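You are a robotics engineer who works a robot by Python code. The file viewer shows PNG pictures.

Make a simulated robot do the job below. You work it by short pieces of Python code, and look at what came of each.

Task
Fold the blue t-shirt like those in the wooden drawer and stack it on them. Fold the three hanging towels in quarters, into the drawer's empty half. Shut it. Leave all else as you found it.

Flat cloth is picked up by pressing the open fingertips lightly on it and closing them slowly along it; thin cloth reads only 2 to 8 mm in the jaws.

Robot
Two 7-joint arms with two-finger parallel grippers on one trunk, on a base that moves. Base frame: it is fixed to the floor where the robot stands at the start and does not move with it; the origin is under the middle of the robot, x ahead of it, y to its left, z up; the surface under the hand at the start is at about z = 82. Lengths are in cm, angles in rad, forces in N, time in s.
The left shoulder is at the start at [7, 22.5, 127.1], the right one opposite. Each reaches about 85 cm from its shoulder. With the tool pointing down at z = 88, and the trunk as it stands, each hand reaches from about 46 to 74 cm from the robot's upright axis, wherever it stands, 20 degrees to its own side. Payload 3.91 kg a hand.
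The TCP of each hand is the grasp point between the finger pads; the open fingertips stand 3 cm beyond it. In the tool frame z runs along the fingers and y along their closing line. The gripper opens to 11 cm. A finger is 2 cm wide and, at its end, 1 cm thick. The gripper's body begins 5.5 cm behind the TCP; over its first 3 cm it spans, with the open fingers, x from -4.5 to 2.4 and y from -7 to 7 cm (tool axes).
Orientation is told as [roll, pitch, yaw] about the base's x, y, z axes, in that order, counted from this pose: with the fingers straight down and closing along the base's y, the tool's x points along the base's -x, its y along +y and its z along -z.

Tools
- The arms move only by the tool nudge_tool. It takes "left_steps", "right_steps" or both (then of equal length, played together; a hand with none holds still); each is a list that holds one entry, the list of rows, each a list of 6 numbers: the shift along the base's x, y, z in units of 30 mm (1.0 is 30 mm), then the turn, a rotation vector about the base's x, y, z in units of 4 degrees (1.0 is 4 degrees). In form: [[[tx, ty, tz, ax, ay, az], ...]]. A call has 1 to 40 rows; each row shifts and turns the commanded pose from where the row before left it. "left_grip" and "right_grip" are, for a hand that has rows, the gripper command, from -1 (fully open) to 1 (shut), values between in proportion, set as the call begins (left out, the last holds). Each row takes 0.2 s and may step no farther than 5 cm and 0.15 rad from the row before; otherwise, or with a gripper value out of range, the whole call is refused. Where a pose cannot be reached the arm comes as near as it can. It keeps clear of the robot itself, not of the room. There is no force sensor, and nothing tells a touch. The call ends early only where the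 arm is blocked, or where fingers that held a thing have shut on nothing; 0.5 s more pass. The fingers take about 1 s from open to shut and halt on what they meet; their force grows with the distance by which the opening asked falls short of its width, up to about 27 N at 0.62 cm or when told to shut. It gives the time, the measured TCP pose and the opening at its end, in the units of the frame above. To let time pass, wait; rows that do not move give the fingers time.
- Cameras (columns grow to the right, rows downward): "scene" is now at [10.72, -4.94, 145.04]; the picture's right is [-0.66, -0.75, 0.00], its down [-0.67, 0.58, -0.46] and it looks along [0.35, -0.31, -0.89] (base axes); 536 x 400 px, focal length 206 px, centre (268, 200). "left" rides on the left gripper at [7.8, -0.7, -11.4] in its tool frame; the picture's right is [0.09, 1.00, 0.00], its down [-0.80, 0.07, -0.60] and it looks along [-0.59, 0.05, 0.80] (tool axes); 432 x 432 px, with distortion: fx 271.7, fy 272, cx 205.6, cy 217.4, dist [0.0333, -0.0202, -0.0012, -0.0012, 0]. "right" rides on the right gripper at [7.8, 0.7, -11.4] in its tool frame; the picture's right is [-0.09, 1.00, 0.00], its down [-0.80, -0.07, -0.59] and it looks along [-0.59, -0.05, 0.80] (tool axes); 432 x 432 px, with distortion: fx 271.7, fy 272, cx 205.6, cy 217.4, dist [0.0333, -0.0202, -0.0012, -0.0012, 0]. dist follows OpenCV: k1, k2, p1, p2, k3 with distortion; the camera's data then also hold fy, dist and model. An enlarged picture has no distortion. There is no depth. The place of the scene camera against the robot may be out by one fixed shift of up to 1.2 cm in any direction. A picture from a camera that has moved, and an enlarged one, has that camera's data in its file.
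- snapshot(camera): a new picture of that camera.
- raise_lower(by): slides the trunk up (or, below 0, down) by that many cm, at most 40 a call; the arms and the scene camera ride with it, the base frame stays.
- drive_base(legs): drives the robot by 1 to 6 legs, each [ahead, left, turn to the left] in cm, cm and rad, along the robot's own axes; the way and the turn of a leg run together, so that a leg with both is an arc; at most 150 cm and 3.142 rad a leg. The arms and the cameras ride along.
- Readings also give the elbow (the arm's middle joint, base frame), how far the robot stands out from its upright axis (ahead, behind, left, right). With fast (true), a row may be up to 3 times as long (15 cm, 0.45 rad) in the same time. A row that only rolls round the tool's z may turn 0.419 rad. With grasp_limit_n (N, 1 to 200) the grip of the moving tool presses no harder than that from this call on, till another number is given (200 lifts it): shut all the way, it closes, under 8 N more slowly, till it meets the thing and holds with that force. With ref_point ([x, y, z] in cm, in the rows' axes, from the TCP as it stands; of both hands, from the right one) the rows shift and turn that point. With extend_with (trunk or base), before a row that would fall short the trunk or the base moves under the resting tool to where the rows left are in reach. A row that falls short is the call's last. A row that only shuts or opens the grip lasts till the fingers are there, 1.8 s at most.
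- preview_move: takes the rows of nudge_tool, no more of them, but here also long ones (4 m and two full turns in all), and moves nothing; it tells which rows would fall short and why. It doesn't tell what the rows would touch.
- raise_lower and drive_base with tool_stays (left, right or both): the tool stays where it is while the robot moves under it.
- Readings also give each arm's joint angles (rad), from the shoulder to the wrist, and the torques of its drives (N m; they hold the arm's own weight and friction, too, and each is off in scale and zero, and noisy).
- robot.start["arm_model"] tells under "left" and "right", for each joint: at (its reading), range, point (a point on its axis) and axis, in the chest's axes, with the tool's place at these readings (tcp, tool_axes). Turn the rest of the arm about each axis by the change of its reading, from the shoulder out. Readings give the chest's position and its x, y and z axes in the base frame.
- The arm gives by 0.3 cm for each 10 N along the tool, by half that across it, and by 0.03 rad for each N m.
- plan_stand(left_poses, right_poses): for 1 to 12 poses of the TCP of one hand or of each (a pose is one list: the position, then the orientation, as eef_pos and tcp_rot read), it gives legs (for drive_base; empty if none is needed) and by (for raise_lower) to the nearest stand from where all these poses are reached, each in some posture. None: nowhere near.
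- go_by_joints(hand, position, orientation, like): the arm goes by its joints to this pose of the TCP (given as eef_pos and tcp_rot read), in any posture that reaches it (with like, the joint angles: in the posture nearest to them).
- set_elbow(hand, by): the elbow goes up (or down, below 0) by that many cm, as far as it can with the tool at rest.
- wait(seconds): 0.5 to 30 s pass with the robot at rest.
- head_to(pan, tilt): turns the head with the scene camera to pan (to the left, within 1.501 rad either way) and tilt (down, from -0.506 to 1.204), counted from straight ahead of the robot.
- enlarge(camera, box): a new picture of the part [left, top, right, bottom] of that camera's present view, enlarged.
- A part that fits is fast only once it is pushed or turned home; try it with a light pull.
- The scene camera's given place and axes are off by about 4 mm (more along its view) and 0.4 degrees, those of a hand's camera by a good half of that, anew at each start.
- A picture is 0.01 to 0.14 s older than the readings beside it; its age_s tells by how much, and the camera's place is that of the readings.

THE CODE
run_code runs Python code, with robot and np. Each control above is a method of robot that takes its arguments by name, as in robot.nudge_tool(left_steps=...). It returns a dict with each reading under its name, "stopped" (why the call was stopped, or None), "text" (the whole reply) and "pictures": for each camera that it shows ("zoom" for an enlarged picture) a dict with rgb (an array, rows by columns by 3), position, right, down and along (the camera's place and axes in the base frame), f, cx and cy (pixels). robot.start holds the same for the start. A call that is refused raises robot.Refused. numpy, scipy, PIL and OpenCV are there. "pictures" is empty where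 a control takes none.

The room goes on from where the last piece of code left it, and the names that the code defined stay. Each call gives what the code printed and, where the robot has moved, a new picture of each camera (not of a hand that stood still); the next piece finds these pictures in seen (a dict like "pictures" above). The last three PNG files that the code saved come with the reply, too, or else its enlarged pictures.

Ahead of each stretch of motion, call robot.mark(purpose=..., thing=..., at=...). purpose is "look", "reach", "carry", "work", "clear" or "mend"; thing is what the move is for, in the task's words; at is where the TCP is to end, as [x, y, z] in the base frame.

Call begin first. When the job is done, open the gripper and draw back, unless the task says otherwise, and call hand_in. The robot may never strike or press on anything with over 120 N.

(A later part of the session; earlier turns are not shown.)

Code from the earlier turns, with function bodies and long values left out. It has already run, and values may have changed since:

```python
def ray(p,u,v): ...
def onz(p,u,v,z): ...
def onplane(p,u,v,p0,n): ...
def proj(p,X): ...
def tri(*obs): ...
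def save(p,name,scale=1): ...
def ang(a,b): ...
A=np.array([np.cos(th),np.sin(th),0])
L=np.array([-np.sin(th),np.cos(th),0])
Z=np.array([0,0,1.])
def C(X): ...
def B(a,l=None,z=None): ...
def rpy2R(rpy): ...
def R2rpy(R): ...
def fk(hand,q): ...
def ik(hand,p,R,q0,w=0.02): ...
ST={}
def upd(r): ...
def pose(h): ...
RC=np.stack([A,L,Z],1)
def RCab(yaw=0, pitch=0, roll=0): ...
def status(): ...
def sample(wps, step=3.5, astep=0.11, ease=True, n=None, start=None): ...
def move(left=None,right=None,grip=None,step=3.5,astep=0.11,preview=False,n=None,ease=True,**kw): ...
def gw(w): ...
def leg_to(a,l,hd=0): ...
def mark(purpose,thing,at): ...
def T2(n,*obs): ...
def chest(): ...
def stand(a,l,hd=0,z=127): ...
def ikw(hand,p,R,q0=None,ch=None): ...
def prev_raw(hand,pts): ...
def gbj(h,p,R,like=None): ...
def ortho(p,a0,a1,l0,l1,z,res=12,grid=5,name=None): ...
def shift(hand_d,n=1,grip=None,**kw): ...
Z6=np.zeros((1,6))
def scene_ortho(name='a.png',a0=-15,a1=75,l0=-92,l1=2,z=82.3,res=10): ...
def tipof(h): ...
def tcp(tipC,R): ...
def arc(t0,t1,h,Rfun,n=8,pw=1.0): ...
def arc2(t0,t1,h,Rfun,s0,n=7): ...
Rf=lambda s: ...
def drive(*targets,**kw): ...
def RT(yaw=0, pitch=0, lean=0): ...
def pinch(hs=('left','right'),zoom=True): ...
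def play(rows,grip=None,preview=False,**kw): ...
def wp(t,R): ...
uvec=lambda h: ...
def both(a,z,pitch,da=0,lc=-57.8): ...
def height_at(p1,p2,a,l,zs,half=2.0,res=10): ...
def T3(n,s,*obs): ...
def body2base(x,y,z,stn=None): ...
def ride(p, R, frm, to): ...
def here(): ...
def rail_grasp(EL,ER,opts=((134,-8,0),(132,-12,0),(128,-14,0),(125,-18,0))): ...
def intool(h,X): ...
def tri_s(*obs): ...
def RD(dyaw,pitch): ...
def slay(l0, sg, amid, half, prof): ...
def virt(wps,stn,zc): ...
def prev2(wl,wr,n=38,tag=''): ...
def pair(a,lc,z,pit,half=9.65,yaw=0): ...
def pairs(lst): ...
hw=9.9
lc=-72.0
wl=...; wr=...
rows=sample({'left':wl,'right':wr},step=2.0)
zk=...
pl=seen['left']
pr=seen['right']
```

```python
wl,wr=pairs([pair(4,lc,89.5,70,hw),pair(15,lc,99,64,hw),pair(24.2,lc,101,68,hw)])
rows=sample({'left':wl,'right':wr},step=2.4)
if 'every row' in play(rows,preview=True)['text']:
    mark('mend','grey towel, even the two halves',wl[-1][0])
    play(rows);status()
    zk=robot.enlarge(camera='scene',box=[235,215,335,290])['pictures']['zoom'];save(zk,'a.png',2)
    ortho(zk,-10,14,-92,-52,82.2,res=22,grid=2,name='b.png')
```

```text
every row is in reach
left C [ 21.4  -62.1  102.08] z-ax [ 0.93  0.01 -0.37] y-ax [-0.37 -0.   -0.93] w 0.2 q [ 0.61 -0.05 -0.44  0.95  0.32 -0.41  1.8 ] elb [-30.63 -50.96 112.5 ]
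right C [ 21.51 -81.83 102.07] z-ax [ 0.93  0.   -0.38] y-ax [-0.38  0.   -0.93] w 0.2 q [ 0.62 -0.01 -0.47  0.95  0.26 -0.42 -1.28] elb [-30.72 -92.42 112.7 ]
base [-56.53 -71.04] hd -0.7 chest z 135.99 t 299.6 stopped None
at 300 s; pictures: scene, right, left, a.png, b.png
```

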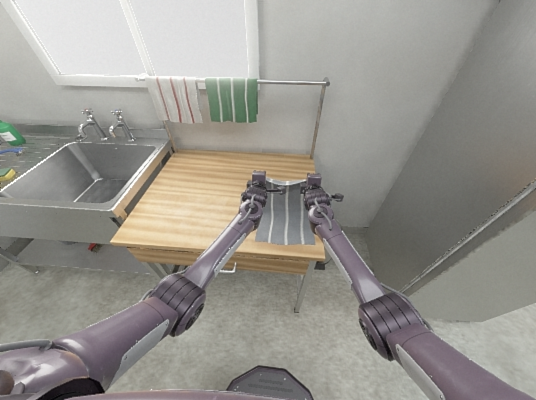

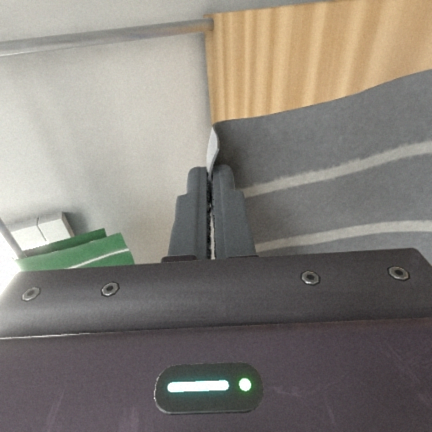

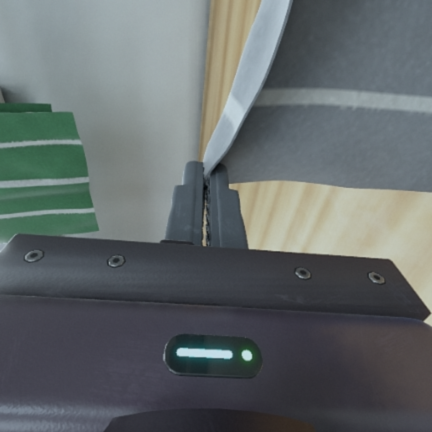

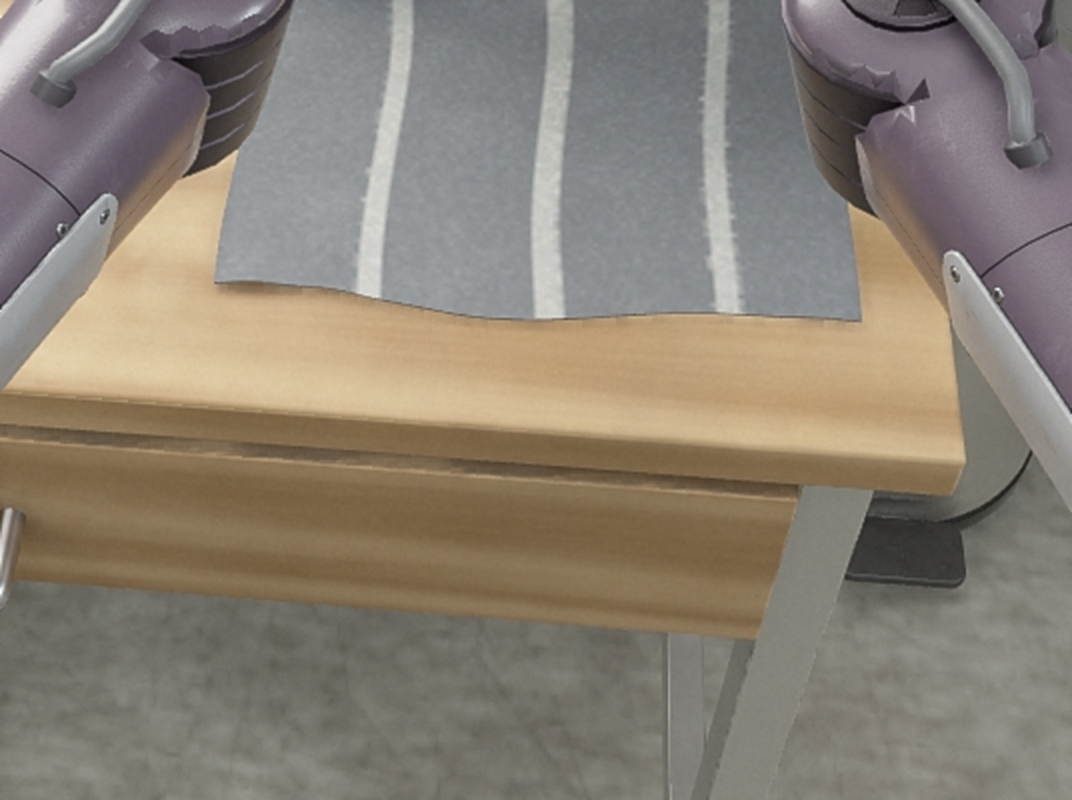

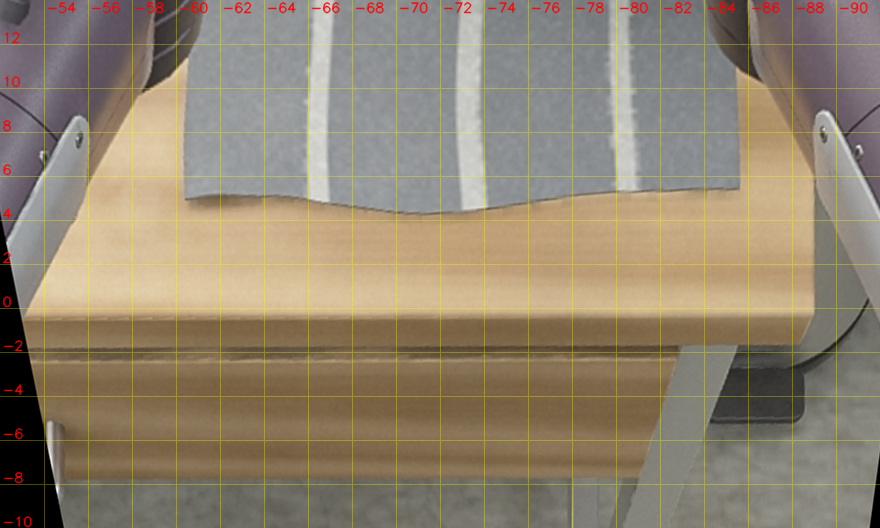

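```python
lc=-72.7
wl,wr=pairs([pair(23,-72.3,97.5,62,hw),pair(15.5,lc,91,52,hw),pair(10,lc,86,45,hw),pair(7.6,lc,84.0,42,hw)])
rows=sample({'left':wl,'right':wr},step=2.0)
if 'every row' in play(rows,preview=True)['text']:
    mark('work','grey towel, fold it in half',wl[-1][0])
    play(rows);status();print(tipof('left'),tipof('right'))
    zk=robot.enlarge(camera='scene',box=[235,200,335,275])['pictures']['zoom'];save(zk,'a.png',2)
    ortho(zk,-4,30,-92,-52,82.4,res=22,grid=2,name='b.png')
```

```text
every row is in reach
left C [  5.54 -62.76  86.15] z-ax [ 0.67 -0.   -0.75] y-ax [-0.75  0.   -0.67] w 0.2 q [ 0.24 -0.02 -0.45  1.2   0.31 -0.73  1.77] elb [-40.22 -49.9  107.4 ]
right C [  5.55 -82.69  86.24] z-ax [ 0.67 -0.   -0.74] y-ax [-0.74 -0.   -0.67] w 0.2 q [ 0.24  0.06 -0.46  1.23  0.21 -0.75 -1.29] elb [-40.71 -94.5  107.4 ]
base [-56.53 -71.04] hd -0.7 chest z 136.01 t 303.9 stopped None
[  7.54 -62.77  83.91] [  7.56 -82.69  84.01]
at 304 s; pictures: scene, right, left, a.png, b.png
```

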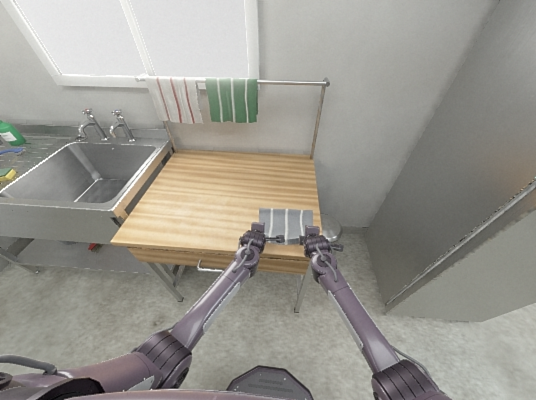

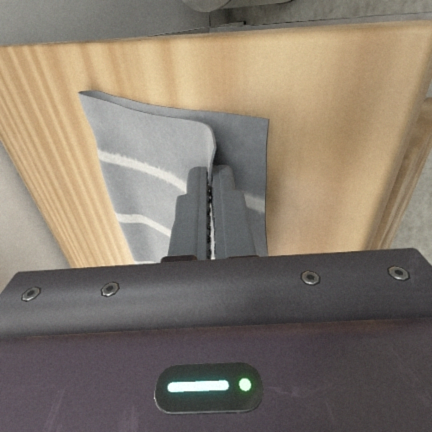

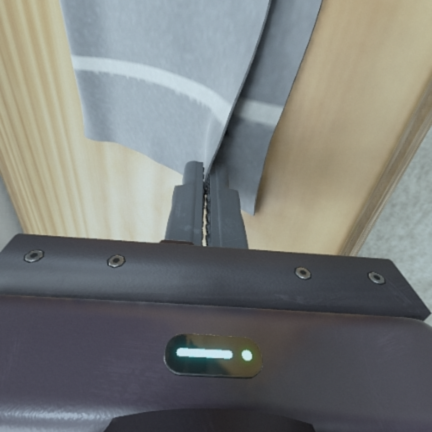

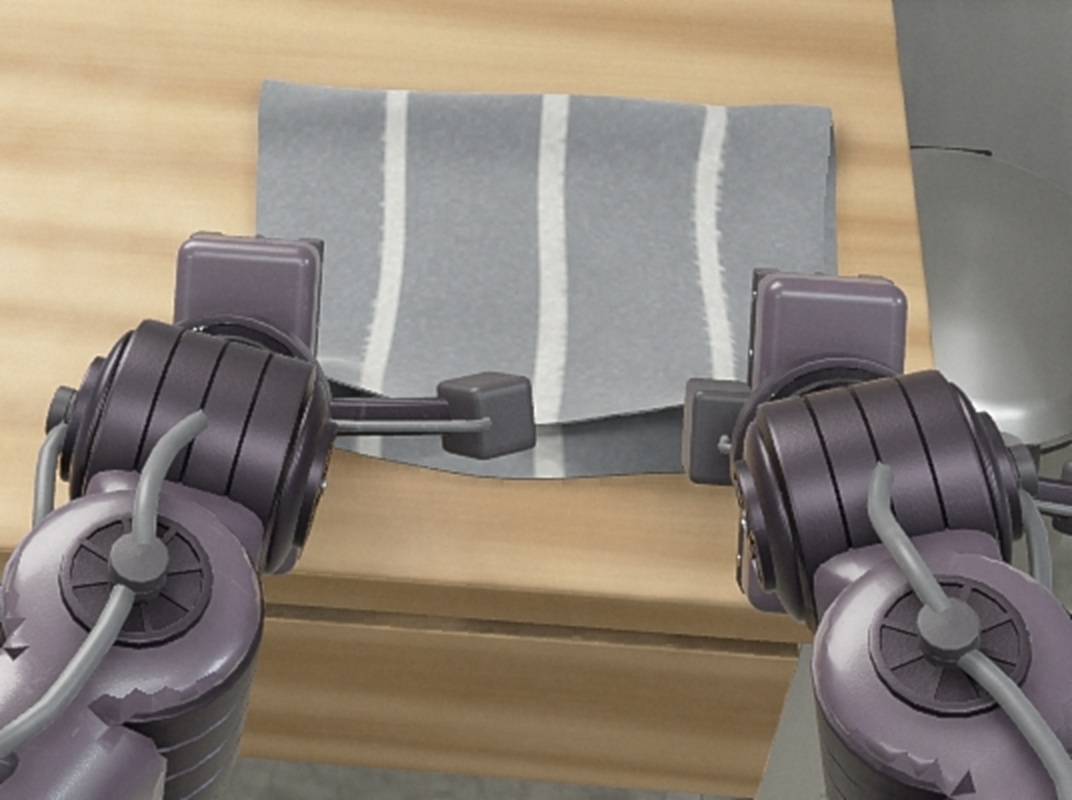

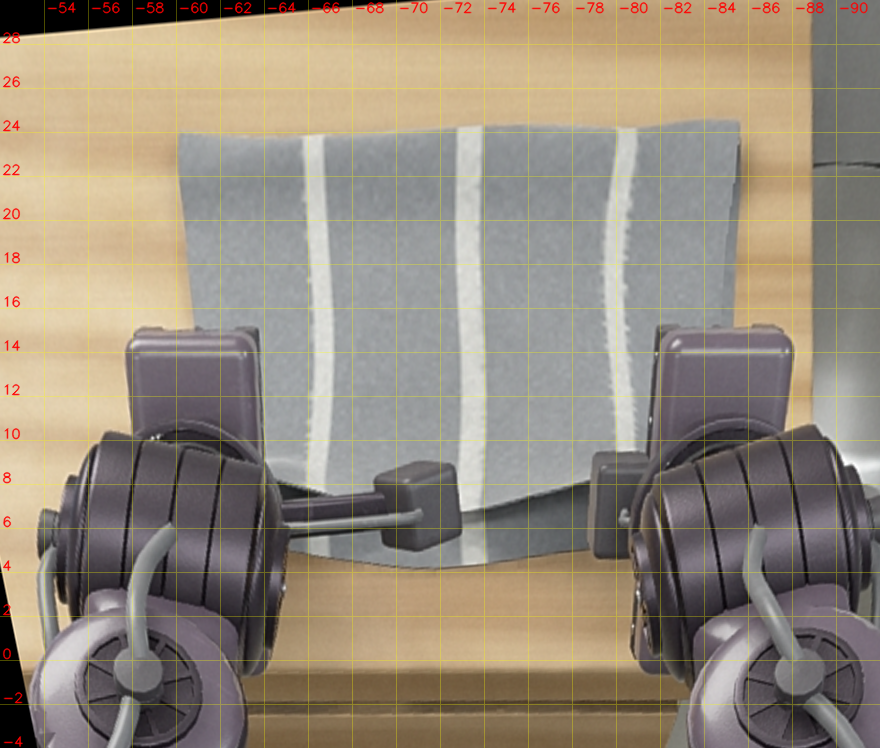

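```python
wl,wr=pairs([pair(7.2,lc,82.65,42,hw)])
move(left=wl,right=wr,step=0.8);print(tipof('left'),tipof('right'),ST['left_joint torques'],ST['right_joint torques'])
```

```text
[  7.28 -62.85  82.94] [  7.21 -82.58  82.93] [9.68, -2.64, 0.58, 5.93, 0.31, -0.06, 0.07] [11.84, -3.2, 2.22, 9.43, -0.06, -0.18, 0.01]
at 305 s; pictures: scene, right, left
```

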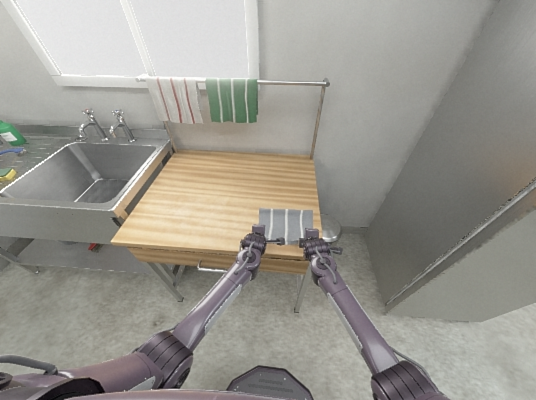

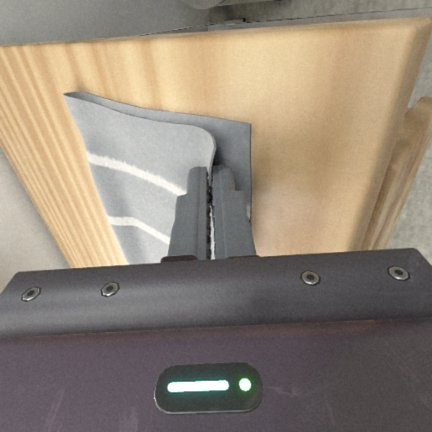

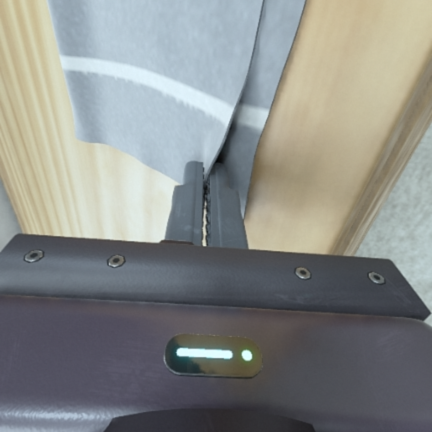

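```python
wl,wr=pairs([pair(4,lc,83.0,42,hw),pair(0.7,lc,83.0,43,hw),pair(-0.8,lc,83.3,55,hw)])
mark('work','grey towel, slide it to the table edge',wl[-1][0])
move(left=wl,right=wr,step=1.5);print(tipof('left'),tipof('right'))
zk=robot.enlarge(camera='scene',box=[235,205,335,280])['pictures']['zoom'];save(zk,'a.png',2)
ortho(zk,-8,24,-92,-52,82.4,res=22,grid=2,name='b.png');
```

```text
[ -0.82 -62.78  83.02] [ -0.81 -82.6   83.03]
at 307 s; pictures: scene, right, left, a.png, b.png
```

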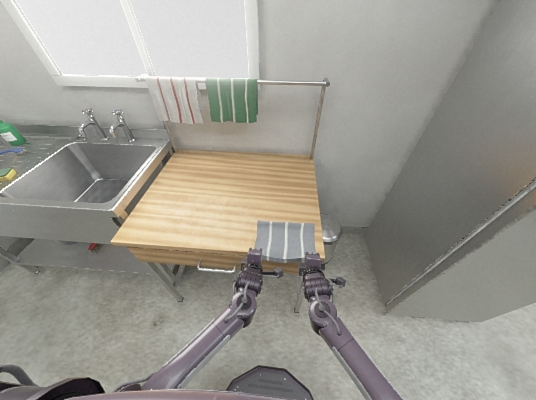

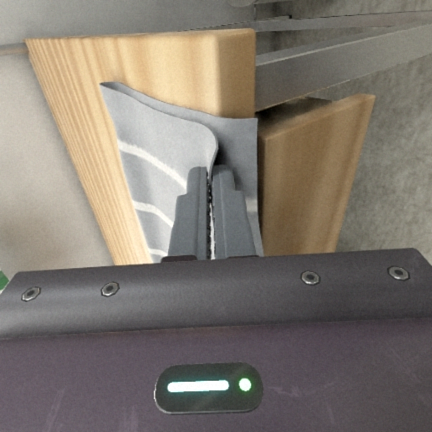

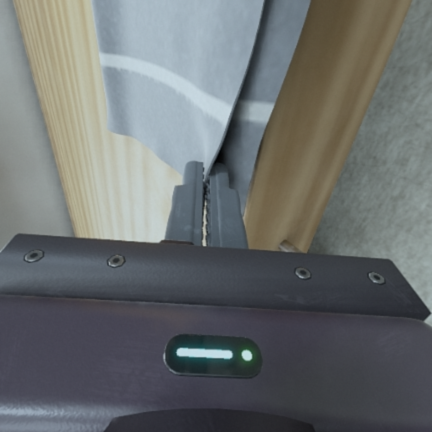

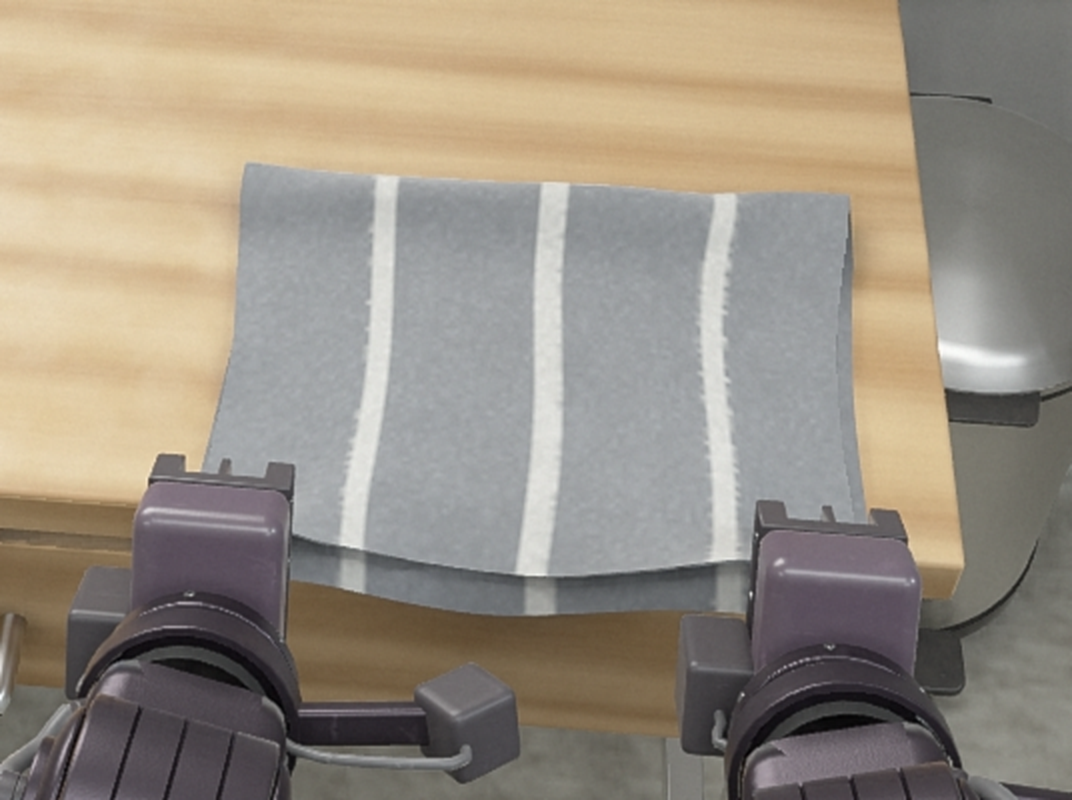

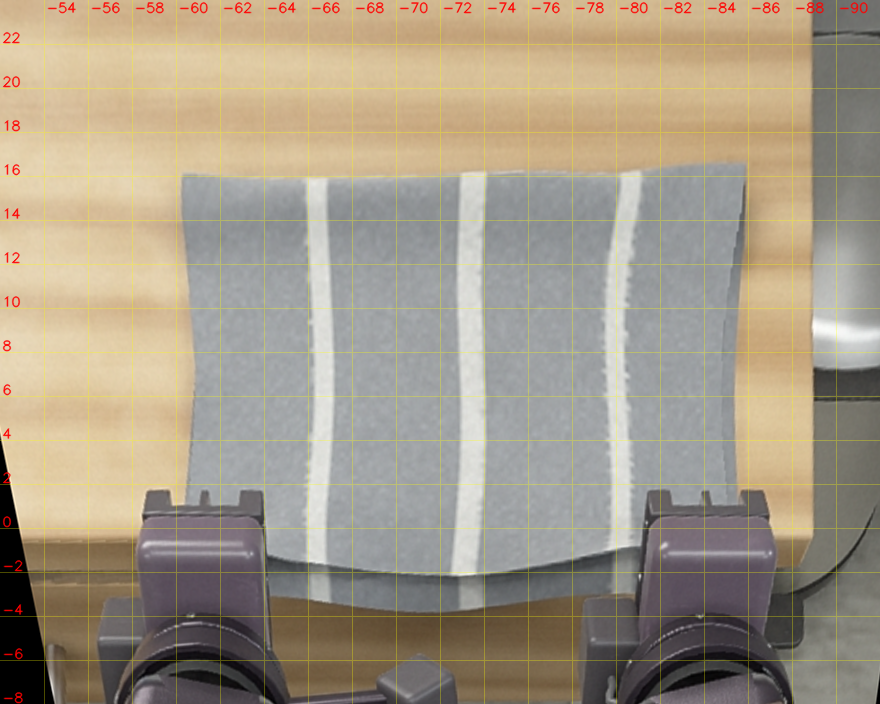

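```python
def page(lE,W,af,n=8,an=-0.6,zf=83.3,zn=83.6,rn=2.0,rf=2.2,leanf=35):
    # flip the left edge (at lE) to the right edge (lE-W)
    wl=[];wr=[]
    n0=np.array([an,lE-rn,82.3]);n1=np.array([an,lE-W+rn+0.9,zn])
    f0=np.array([af,lE-rf,82.3]);f1=np.array([af,lE-W+rf+0.9,zf])
    for k in range(n+1):
        s=k/n;f=(1-np.cos(np.pi*s))/2;hh=np.sin(np.pi*s)
        t=n0+(n1-n0)*f;t[2]+=0.8*(W/2-rn)*hh;wl.append(wp(t,RCab(0,90,-90+180*s)))
        t=f0+(f1-f0)*f;t[2]+=0.75*(W/2-rf)*hh;wr.append(wp(t,RT(0,0,leanf*s)))
    return wl,wr
print(RC.T@RCab(0,90,-90)[:,0],RC.T@RCab(0,90,0)[:,0],RC.T@RCab(0,90,90)[:,0])
wl,wr=page(-60.4,25,14)
for stn in ((-36,-82,20),(-38,-80,15),(-34,-76,10)):
  for zc in (130,136):
    wl0=[(wl[0][0]-7*A,wl[0][1])];wr0=[(wr[0][0]+8*Z,wr[0][1])]
    prev2(virt(wl0+wl,stn,zc),virt(wr0+wr,stn,zc),tag=(stn,zc))
```

```text
[ 0. -1. -0.] [-0.  0. -1.] [-0.  1. -0.]
((-36, -82, 20), 130) 20 right hand would fall short: row 8, 9, 10, 11, 12, 13, 14, 15, 16, 17, 18, 19, 20 (row 8: the arm would meet the robot's body; short by 1.6 cm and 0.087 rad
((-36, -82, 20), 136) 20 left hand would fall short: row 20 (row 20: the arm would meet the robot's body; short by 1.3 cm and 0.157 rad | right hand would fall short: row 7, 13, 14, 15, 16, 17, 18, 19, 20 (row 7: the arm would meet the robot's body; short by 0.1 cm and 0.07 rad
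((-38, -80, 15), 130) 22 right hand would fall short: row 8, 9, 10, 11, 12, 13, 14, 15, 16, 17, 18, 19, 20, 21, 22 (row 8: the arm would meet the robot's body; short by 0.2 cm and 0.227 rad
((-38, -80, 15), 136) 22 left hand would fall short: row 21, 22 (row 21: the arm would meet the robot's body; short by 2.0 cm and 0.244 rad | right hand would fall short: row 7 (row 7: the arm would meet the robot's body; short by 0.2 cm and 0.052 rad
((-34, -76, 10), 130) 23 left hand would fall short: row 23 (row 23: the arm would meet the robot's body; short by 1.5 cm and 0.175 rad | right hand would fall short: row 8, 9, 10, 11, 12, 13, 14, 15, 16, 17, 18, 19, 20, 21, 22, 23 (row 8: the arm would meet the robot's body; short by 0.2 cm and 0.122 rad
((-34, -76, 10), 136) 22 left hand would fall short: row 20, 21, 22 (row 20: the arm would meet the robot's body; short by 1.5 cm and 0.175 rad | right hand would fall short: row 7, 8, 9, 10, 11, 12, 13, 14, 15, 16, 17, 18, 19, 20, 21, 22 (row 7: the arm would meet the robot's body; short by 0.2 cm and 0.052 rad
at 307 s; pictures: scene
```

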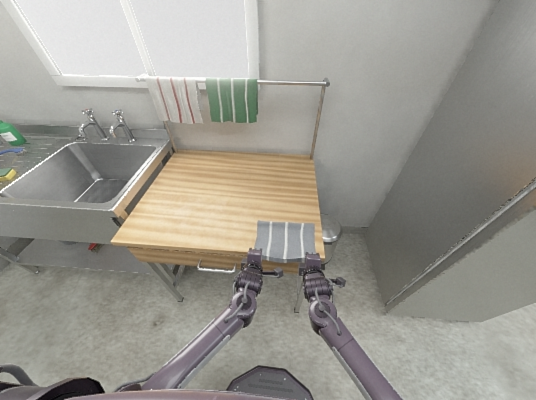

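```python
import inspect, time
print(status())
s=robot.snapshot(camera='scene')
save(s['pictures']['scene'],'s.png',2)
```

```text
left C [ -3.26 -62.78  84.77] z-ax [ 0.81 -0.   -0.58] y-ax [-0.58  0.01 -0.81] w 0.2 q [-0.04  0.1  -0.61  1.42  0.51 -0.45  1.77] elb [-48.59 -46.53 106.  ]
right C [ -3.25 -82.59  84.78] z-ax [ 0.81 -0.   -0.58] y-ax [-0.58 -0.   -0.81] w 0.2 q [-0.05  0.17 -0.58  1.46  0.44 -0.46 -1.31] elb [-49.52 -97.36 106.2 ]
base [-56.53 -71.04] hd -0.7 chest z 136.01 t 307.0 stopped None
None
at 307 s; pictures: s.png
```

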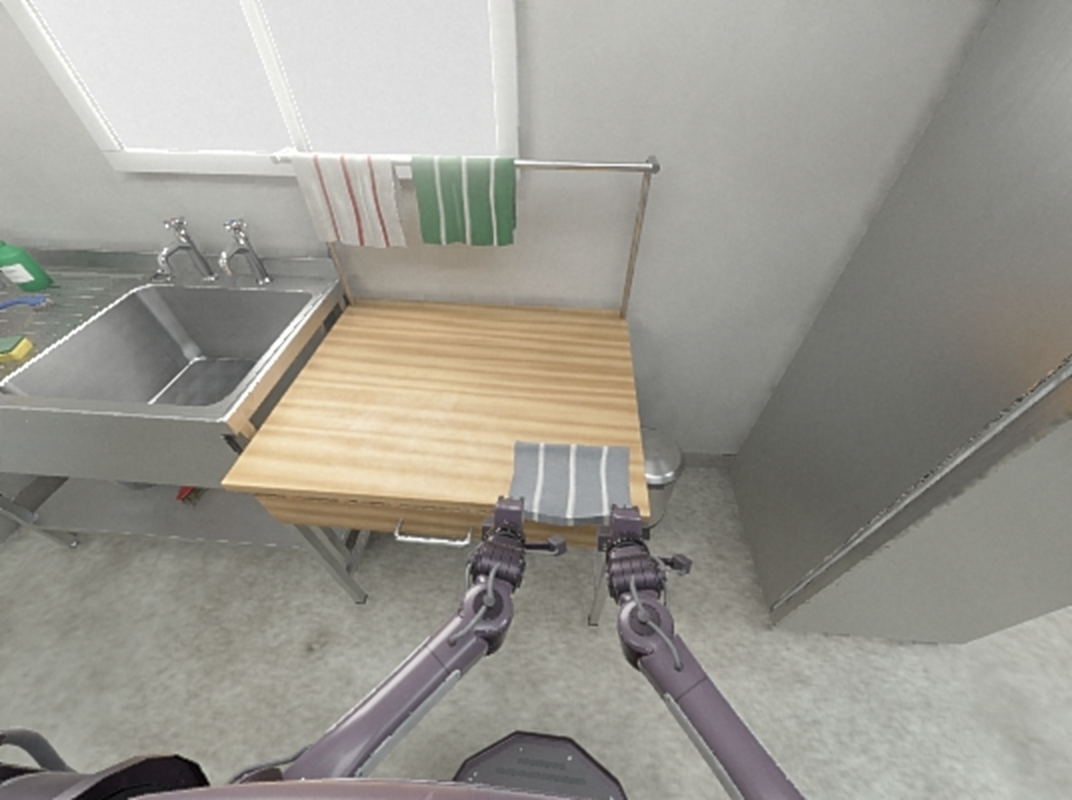

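```python
for c in ['left','right']:
    s=robot.snapshot(camera=c); save(s['pictures'][c],c+'.png',2)
z=robot.enlarge(camera='scene',box=[230,200,350,290]); save(z['pictures']['zoom'],'z.png',2)
```

```text
at 307 s; pictures: left.png, right.png, z.png
```

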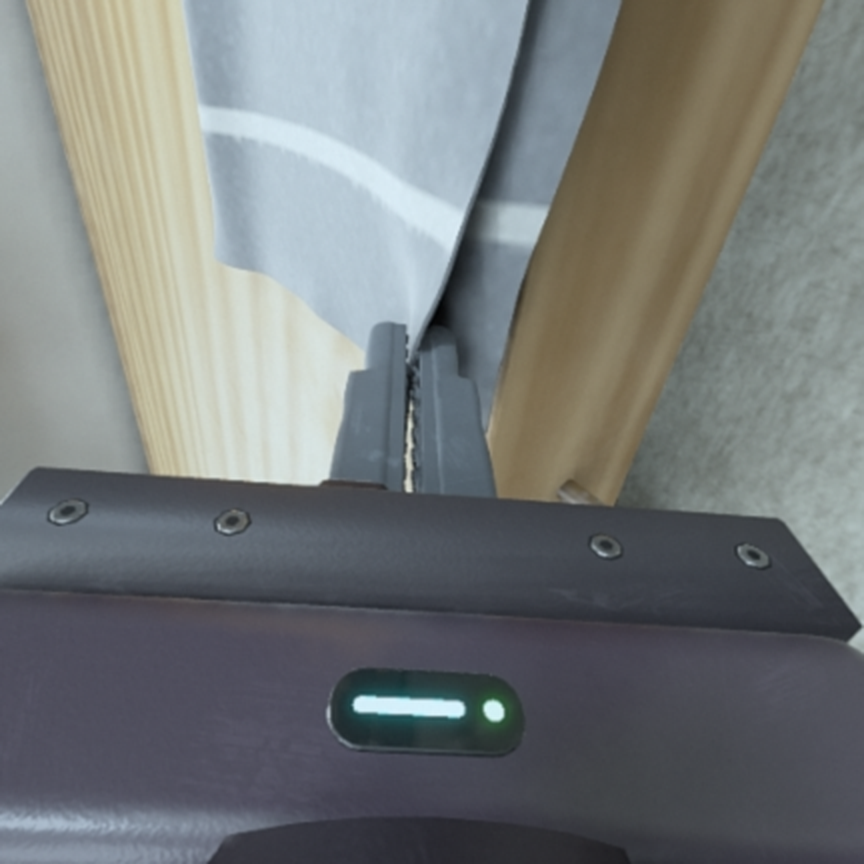

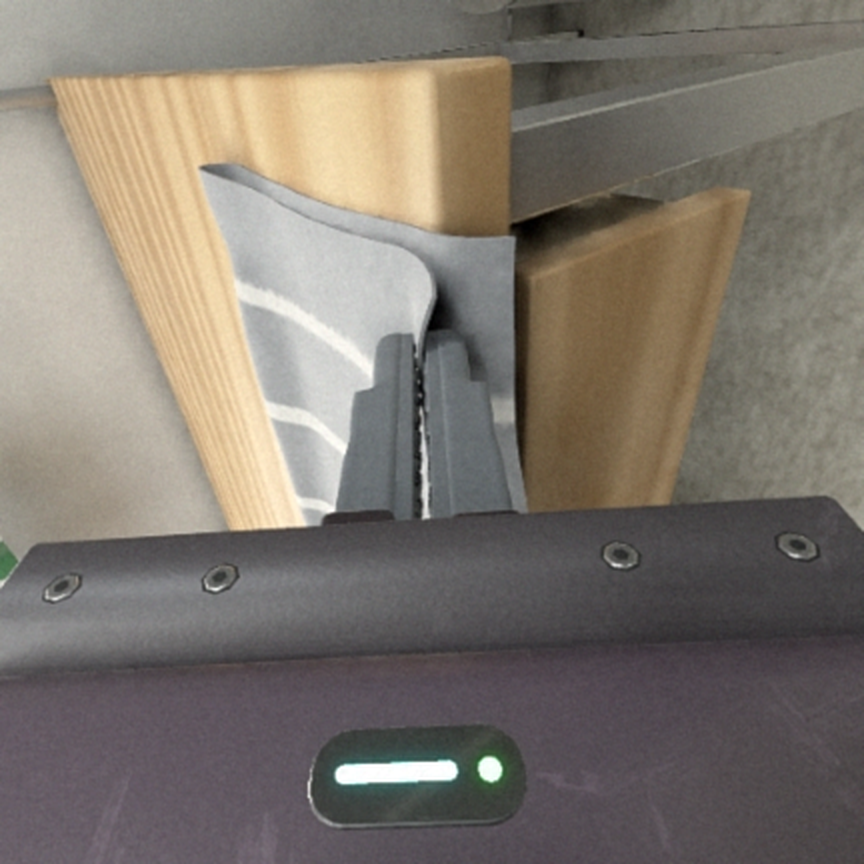

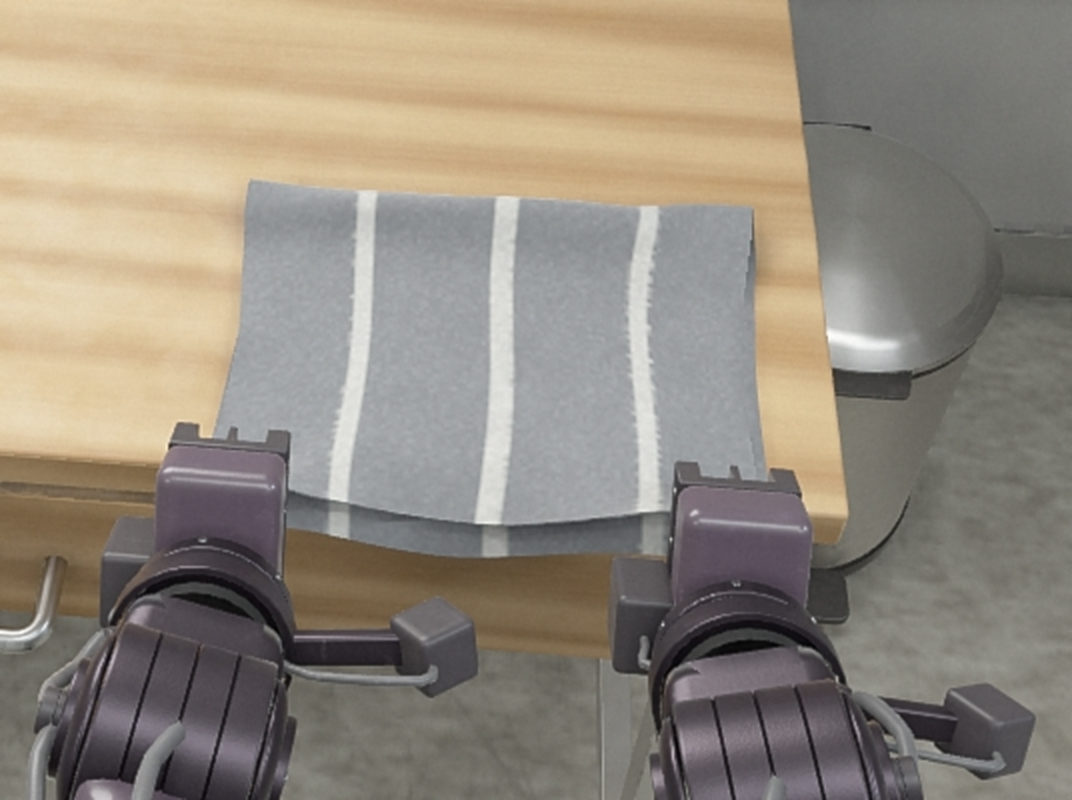

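```python
am=robot.start['arm_model']['left']
print([j['range'] for j in am['joints']] if 'joints' in am else am)
def page2(lE,W,af,n=8,an=-0.7,zf=83.3,zn=83.6,rn=2.0,rf=2.2,leanf=35,pl=80,pr=15,yl=0,rollend=90):
    wl=[];wr=[]
    n0=np.array([an,lE-rn,82.3]);n1=np.array([an,lE-W+rn+0.9,zn])
    f0=np.array([af,lE-rf,82.3]);f1=np.array([af,lE-W+rf+0.9,zf])
    for k in range(n+1):
        s=k/n;f=(1-np.cos(np.pi*s))/2;hh=np.sin(np.pi*s)
        t=n0+(n1-n0)*f;t[2]+=0.8*(W/2-rn)*hh;wl.append(wp(t,RCab(yl,pl,-90+(90+rollend)*s)))
        t=f0+(f1-f0)*f;t[2]+=0.75*(W/2-rf)*hh;wr.append(wp(t,RT(0,pr,leanf*s)))
    return wl,wr
def tryst(stn,zc,pl,pr,yl=0,quiet=False):
    wl,wr=page2(-60.4,25,14,pl=pl,pr=pr,yl=yl)
    Rl=wl[0][1];Rr=wr[0][1]
    hl=[(wl[0][0]-6*Rl[:,2],Rl)];hr=[(wr[0][0]+5*Z,Rr)]
    return prev2(virt(hl+wl,stn,zc),virt(hr+wr,stn,zc),tag=str((stn,zc,pl,pr,yl)))
h0=here()
for stn in [h0,(-50,-71,0),(-48,-76,8),(-46,-82,15),(-44,-88,22),(-42,-96,30)]:
    for zc in (136,128):
        for pl,pr in ((80,15),(75,30)):
            tryst(tuple(np.round(stn,1)),zc,pl,pr)
```

```text
{'at': [0.13544, -0.10577, -0.75154, 1.82928, 0.03683, -1.99805, 0.72414], 'range': [[-1.15192, 2.96706], [-0.40143, 2.56563], [-2.56563, 2.56563], [0.03491, 2.51327], [-1.46608, 1.46608], [-2.00713, 2.00713], [-3.00197, 3.00197]], 'point': [[6.63, 15.77, 0.0], [6.63, 22.77, -0.01], [7.87, 21.8, -8.87], [12.17, 18.19, -29.2], [31.47, -0.28, -19.07], [36.57, -4.79, -15.92], [36.59, -4.81, -21.42]], 'axis': [[0.0, -1.0, 0.0021], [0.9905, 0.0003, 0.1378], [-0.137, 0.1076, 0.9847], [-0.6869, -0.7266, -0.0162], [-0.3149, 0.2775, 0.9076], [-0.6624, -0.7492, -0.0007], [-0.0049, 0.0034, 1.0]], 'slides': [False, False, False, False, False, False, False], 'tcp': [36.66, -4.86, -34.92], 'tool_axes':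 [[-1.0, -0.0001, -0.0049], [-0.0001, 1.0, -0.0034], [0.0049, -0.0034, -1.0]]}
((np.float64(-56.5), np.float64(-71.0), np.float64(-0.7)), 136, 80, 15, 0) 36 left hand would fall short: row 34, 35, 36 (row 34: the arm would meet the robot's body; short by 1.1 cm and 0.14 rad | right hand would fall short: row 8, 9, 10, 11, 12, 13, 14 (row 8: the arm is stretched; short by 1.7 cm and 0.14 rad
((np.float64(-56.5), np.float64(-71.0), np.float64(-0.7)), 136, 75, 30, 0) 37 left hand would fall short: row 36, 37 (row 36: the arm would meet the robot's body; short by 0.6 cm and 0.07 rad | right hand would fall short: row 9, 10, 11, 12, 13, 14 (row 9: the arm would meet the robot's body; short by 1.3 cm and 0.14 rad
((np.float64(-56.5), np.float64(-71.0), np.float64(-0.7)), 128, 80, 15, 0) 37 right hand would fall short: row 9, 10, 11, 12, 13, 14 (row 9: the arm would meet the robot's body; short by 0.5 cm and 0.052 rad
((np.float64(-56.5), np.float64(-71.0), np.float64(-0.7)), 128, 75, 30, 0) 37 right hand would fall short: row 13, 14 (row 13: the arm would meet the robot's body; short by 2.4 cm and 0.0 rad
((np.int64(-50), np.int64(-71), np.int64(0)), 136, 80, 15, 0) 36 left hand would fall short: row 30, 32, 33, 34, 35, 36 (row 30: the arm would meet the robot's body; short by 0.7 cm and 0.07 rad | right hand would fall short: row 10, 11, 12, 13 (row 10: the arm would meet the robot's body; short by 0.4 cm and 0.07 rad
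((np.int64(-50), np.int64(-71), np.int64(0)), 136, 75, 30, 0) 37 left hand would fall short: row 33, 37 (row 33: the arm would meet the robot's body; short by 0.6 cm and 0.07 rad | right hand would fall short: row 14 (row 14: the arm would meet the robot's body; short by 0.6 cm and 0.0 rad
((np.int64(-50), np.int64(-71), np.int64(0)), 128, 80, 15, 0) 36 left hand would fall short: row 32, 33, 34, 35, 36 (row 32: the arm would meet the robot's body; short by 0.6 cm and 0.052 rad | right hand would fall short: row 12 (row 12: the arm would meet the robot's body; short by 0.1 cm and 0.052 rad
((np.int64(-50), np.int64(-71), np.int64(0)), 128, 75, 30, 0) 37 left hand would fall short: row 35 (row 35: the arm would meet the robot's body; short by 0.5 cm and 0.052 rad
((np.int64(-48), np.int64(-76), np.int64(8)), 136, 80, 15, 0) 38 left hand would fall short: row 34, 35, 36, 37, 38 (row 34: the arm would meet the robot's body; short by 0.4 cm and 0.035 rad | right hand would fall short: row 15 (row 15: the arm would meet the robot's body; short by 1.8 cm and 0.0 rad
((np.int64(-48), np.int64(-76), np.int64(8)), 136, 75, 30, 0) 38 left hand would fall short: row 36, 37, 38 (row 36: the arm would meet the robot's body; short by 0.6 cm and 0.07 rad
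((np.int64(-48), np.int64(-76), np.int64(8)), 128, 80, 15, 0) 38 right hand would fall short: row 26 (row 26: the arm would meet the robot's body; short by 1.4 cm and 0.035 rad
((np.int64(-48), np.int64(-76), np.int64(8)), 128, 75, 30, 0) 38 every row is in reach
((np.int64(-46), np.int64(-82), np.int64(15)), 136, 80, 15, 0) 20 right hand would fall short: row 8 (row 8: the arm would meet the robot's body; short by 1.2 cm and 0.0 rad
((np.int64(-46), np.int64(-82), np.int64(15)), 136, 75, 30, 0) 37 every row is in reach
((np.int64(-46), np.int64(-82), np.int64(15)), 128, 80, 15, 0) 20 right hand would fall short: row 13 (row 13: the arm would meet the robot's body; short by 0.7 cm and 0.017 rad
((np.int64(-46), np.int64(-82), np.int64(15)), 128, 75, 30, 0) 37 every row is in reach
((np.int64(-44), np.int64(-88), np.int64(22)), 136, 80, 15, 0) 20 every row is in reach
((np.int64(-44), np.int64(-88), np.int64(22)), 136, 75, 30, 0) 20 every row is in reach
((np.int64(-44), np.int64(-88), np.int64(22)), 128, 80, 15, 0) 20 right hand would fall short: row 15 (row 15: the arm would meet the robot's body; short by 2.7 cm and 0.052 rad
((np.int64(-44), np.int64(-88), np.int64(22)), 128, 75, 30, 0) 20 every row is in reach
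((np.int64(-42), np.int64(-96), np.int64(30)), 136, 80, 15, 0) 20 right hand would fall short: row 8, 9 (row 8: the arm would meet the robot's body; short by 2.4 cm and 0.122 rad
((np.int64(-42), np.int64(-96), np.int64(30)), 136, 75, 30, 0) 20 right hand would fall short: row 8 (row 8: the arm would meet the robot's body; short by 0.8 cm and 0.035 rad
((np.int64(-42), np.int64(-96), np.int64(30)), 128, 80, 15, 0) 20 right hand would fall short: row 16 (row 16: the arm would meet the robot's body; short by 2.0 cm and 0.052 rad
((np.int64(-42), np.int64(-96), np.int64(30)), 128, 75, 30, 0) 20 every row is in reach
at 307 s; pictures: scene
```

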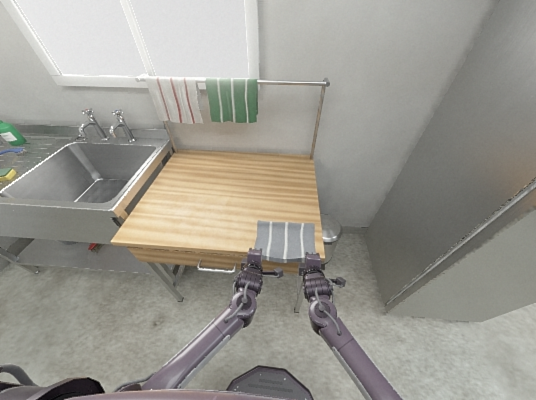

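```python
ST2=(-44,-88,22)
wl,wr=page2(-60.4,25,14,pl=80,pr=18)
Rl=wl[0][1];Rr=wr[0][1]
hl=(wl[0][0]-6.5*Rl[:,2],Rl);hr=(wr[0][0]+6*Z,Rr)
h0=here()
hl0=ride(*hl,ST2,h0);hr0=ride(*hr,ST2,h0)
print(C(hl0[0]),C(hr0[0]))
relL=[wp((-3.2,-62.8,83.3),RCab(0,58,-90)),wp((-6.5,-62.8,84),RCab(-4,63,-90)),hl0]
relR=[wp((-3.2,-82.6,83.3),RCab(0,58,-90)),wp((-6.5,-82.6,85.5),RCab(0,56,-86)),wp((-3,-78,90),RCab(-8,40,-45)),hr0]
relL=[relL[0],relL[1],wp((-9.5,-62.5,84),RCab(-13,72,-90)),hl0]
rows=sample({'left':relL,'right':relR},step=3.0)
print(len(rows['left']),play(rows,preview=True)['text'])
```

```text
[-15.33 -60.55  83.95] [  5.92 -69.67  91.15]
every row is in reach
23 every row is in reach
at 307 s; pictures: scene
```

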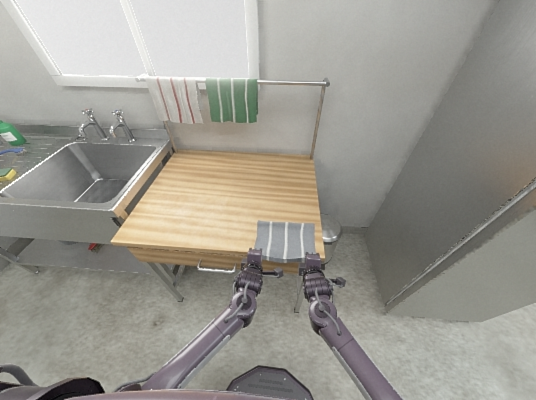

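```python
mark('clear','grey towel',hl0[0])
play({'left':Z6,'right':Z6},grip={'left':gw(1.8),'right':gw(1.8)})
play(rows)
status()
zz=scene_ortho('a.png',-10,25,-92,-52,82.5,res=18)
```

```text
left C [-15.31 -60.5   83.95] z-ax [ 0.91 -0.38 -0.17] y-ax [-0.16  0.06 -0.99] w 1.8 q [-0.28  0.44 -0.74  1.45  0.45  0.36  1.95] elb [-55.27 -36.66 109.  ]
right C [  5.9  -69.64  91.12] z-ax [ 0.28 -0.13 -0.95] y-ax [ 0.39  0.92 -0.01] w 1.8 q [ 0.67 -0.23 -0.62  0.8   0.2  -1.31  0.83] elb [-30.33 -85.62 114.4 ]
base [-56.53 -71.04] hd -0.7 chest z 136.01 t 316.1 stopped None
at 316 s; pictures: scene, right, left, a.png
```

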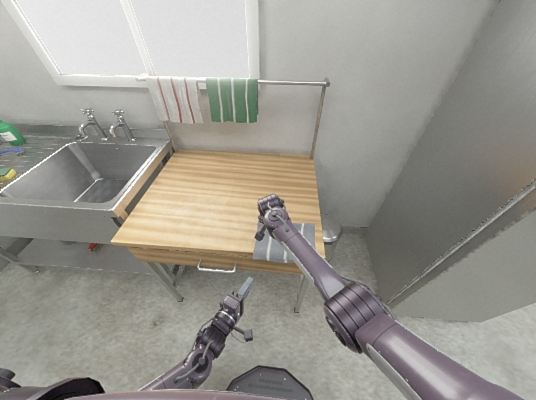

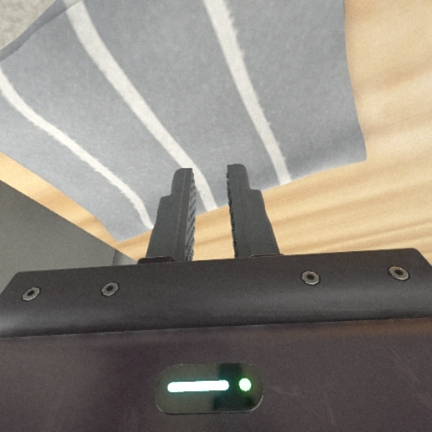

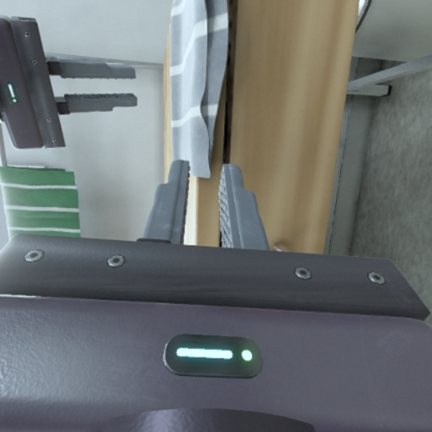

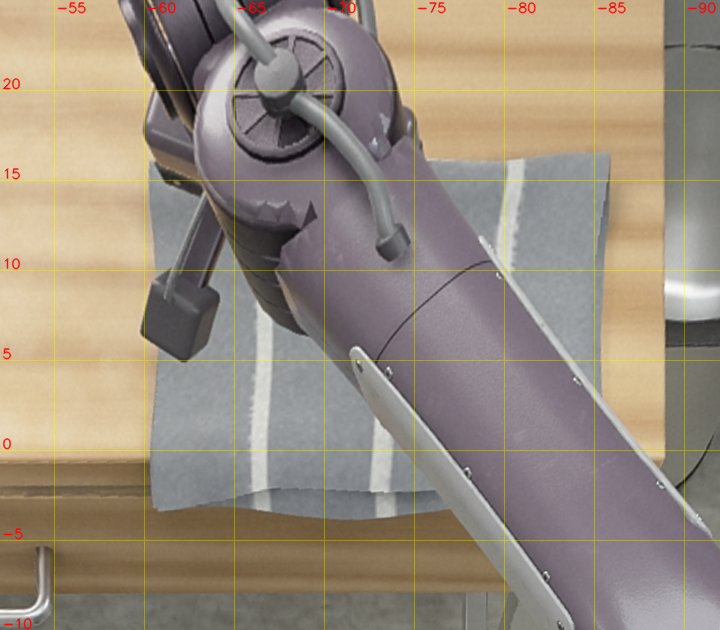

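```python
mark('reach','grey towel',hl[0])
drive(ST2)
status()
pl_=robot.snapshot(camera='left')['pictures']['left'];save(pl_,'a.png',2)
pr_=robot.snapshot(camera='right')['pictures']['right'];save(pr_,'b.png',2)
zz=scene_ortho('c.png',-10,25,-92,-52,82.5,res=18)
```

```text
left C [ -9.94 -61.9   83.98] z-ax [ 0.99  0.   -0.17] y-ax [-0.17 -0.01 -0.99] w 1.8 q [-0.28  0.44 -0.74  1.46  0.45  0.35  1.95] elb [-56.14 -55.55 109.  ]
right C [ 13.14 -62.    91.19] z-ax [ 0.31 -0.   -0.95] y-ax [-0.01  1.   -0.01] w 1.8 q [ 0.71 -0.17 -0.67  0.81 -0.14 -1.32  1.18] elb [-12.34 -92.05 114.7 ]
base [-43.84 -87.5 ] hd 22.3 chest z 135.95 t 319.2 stopped None
at 319 s; pictures: scene, right, left, a.png, b.png, c.png
```

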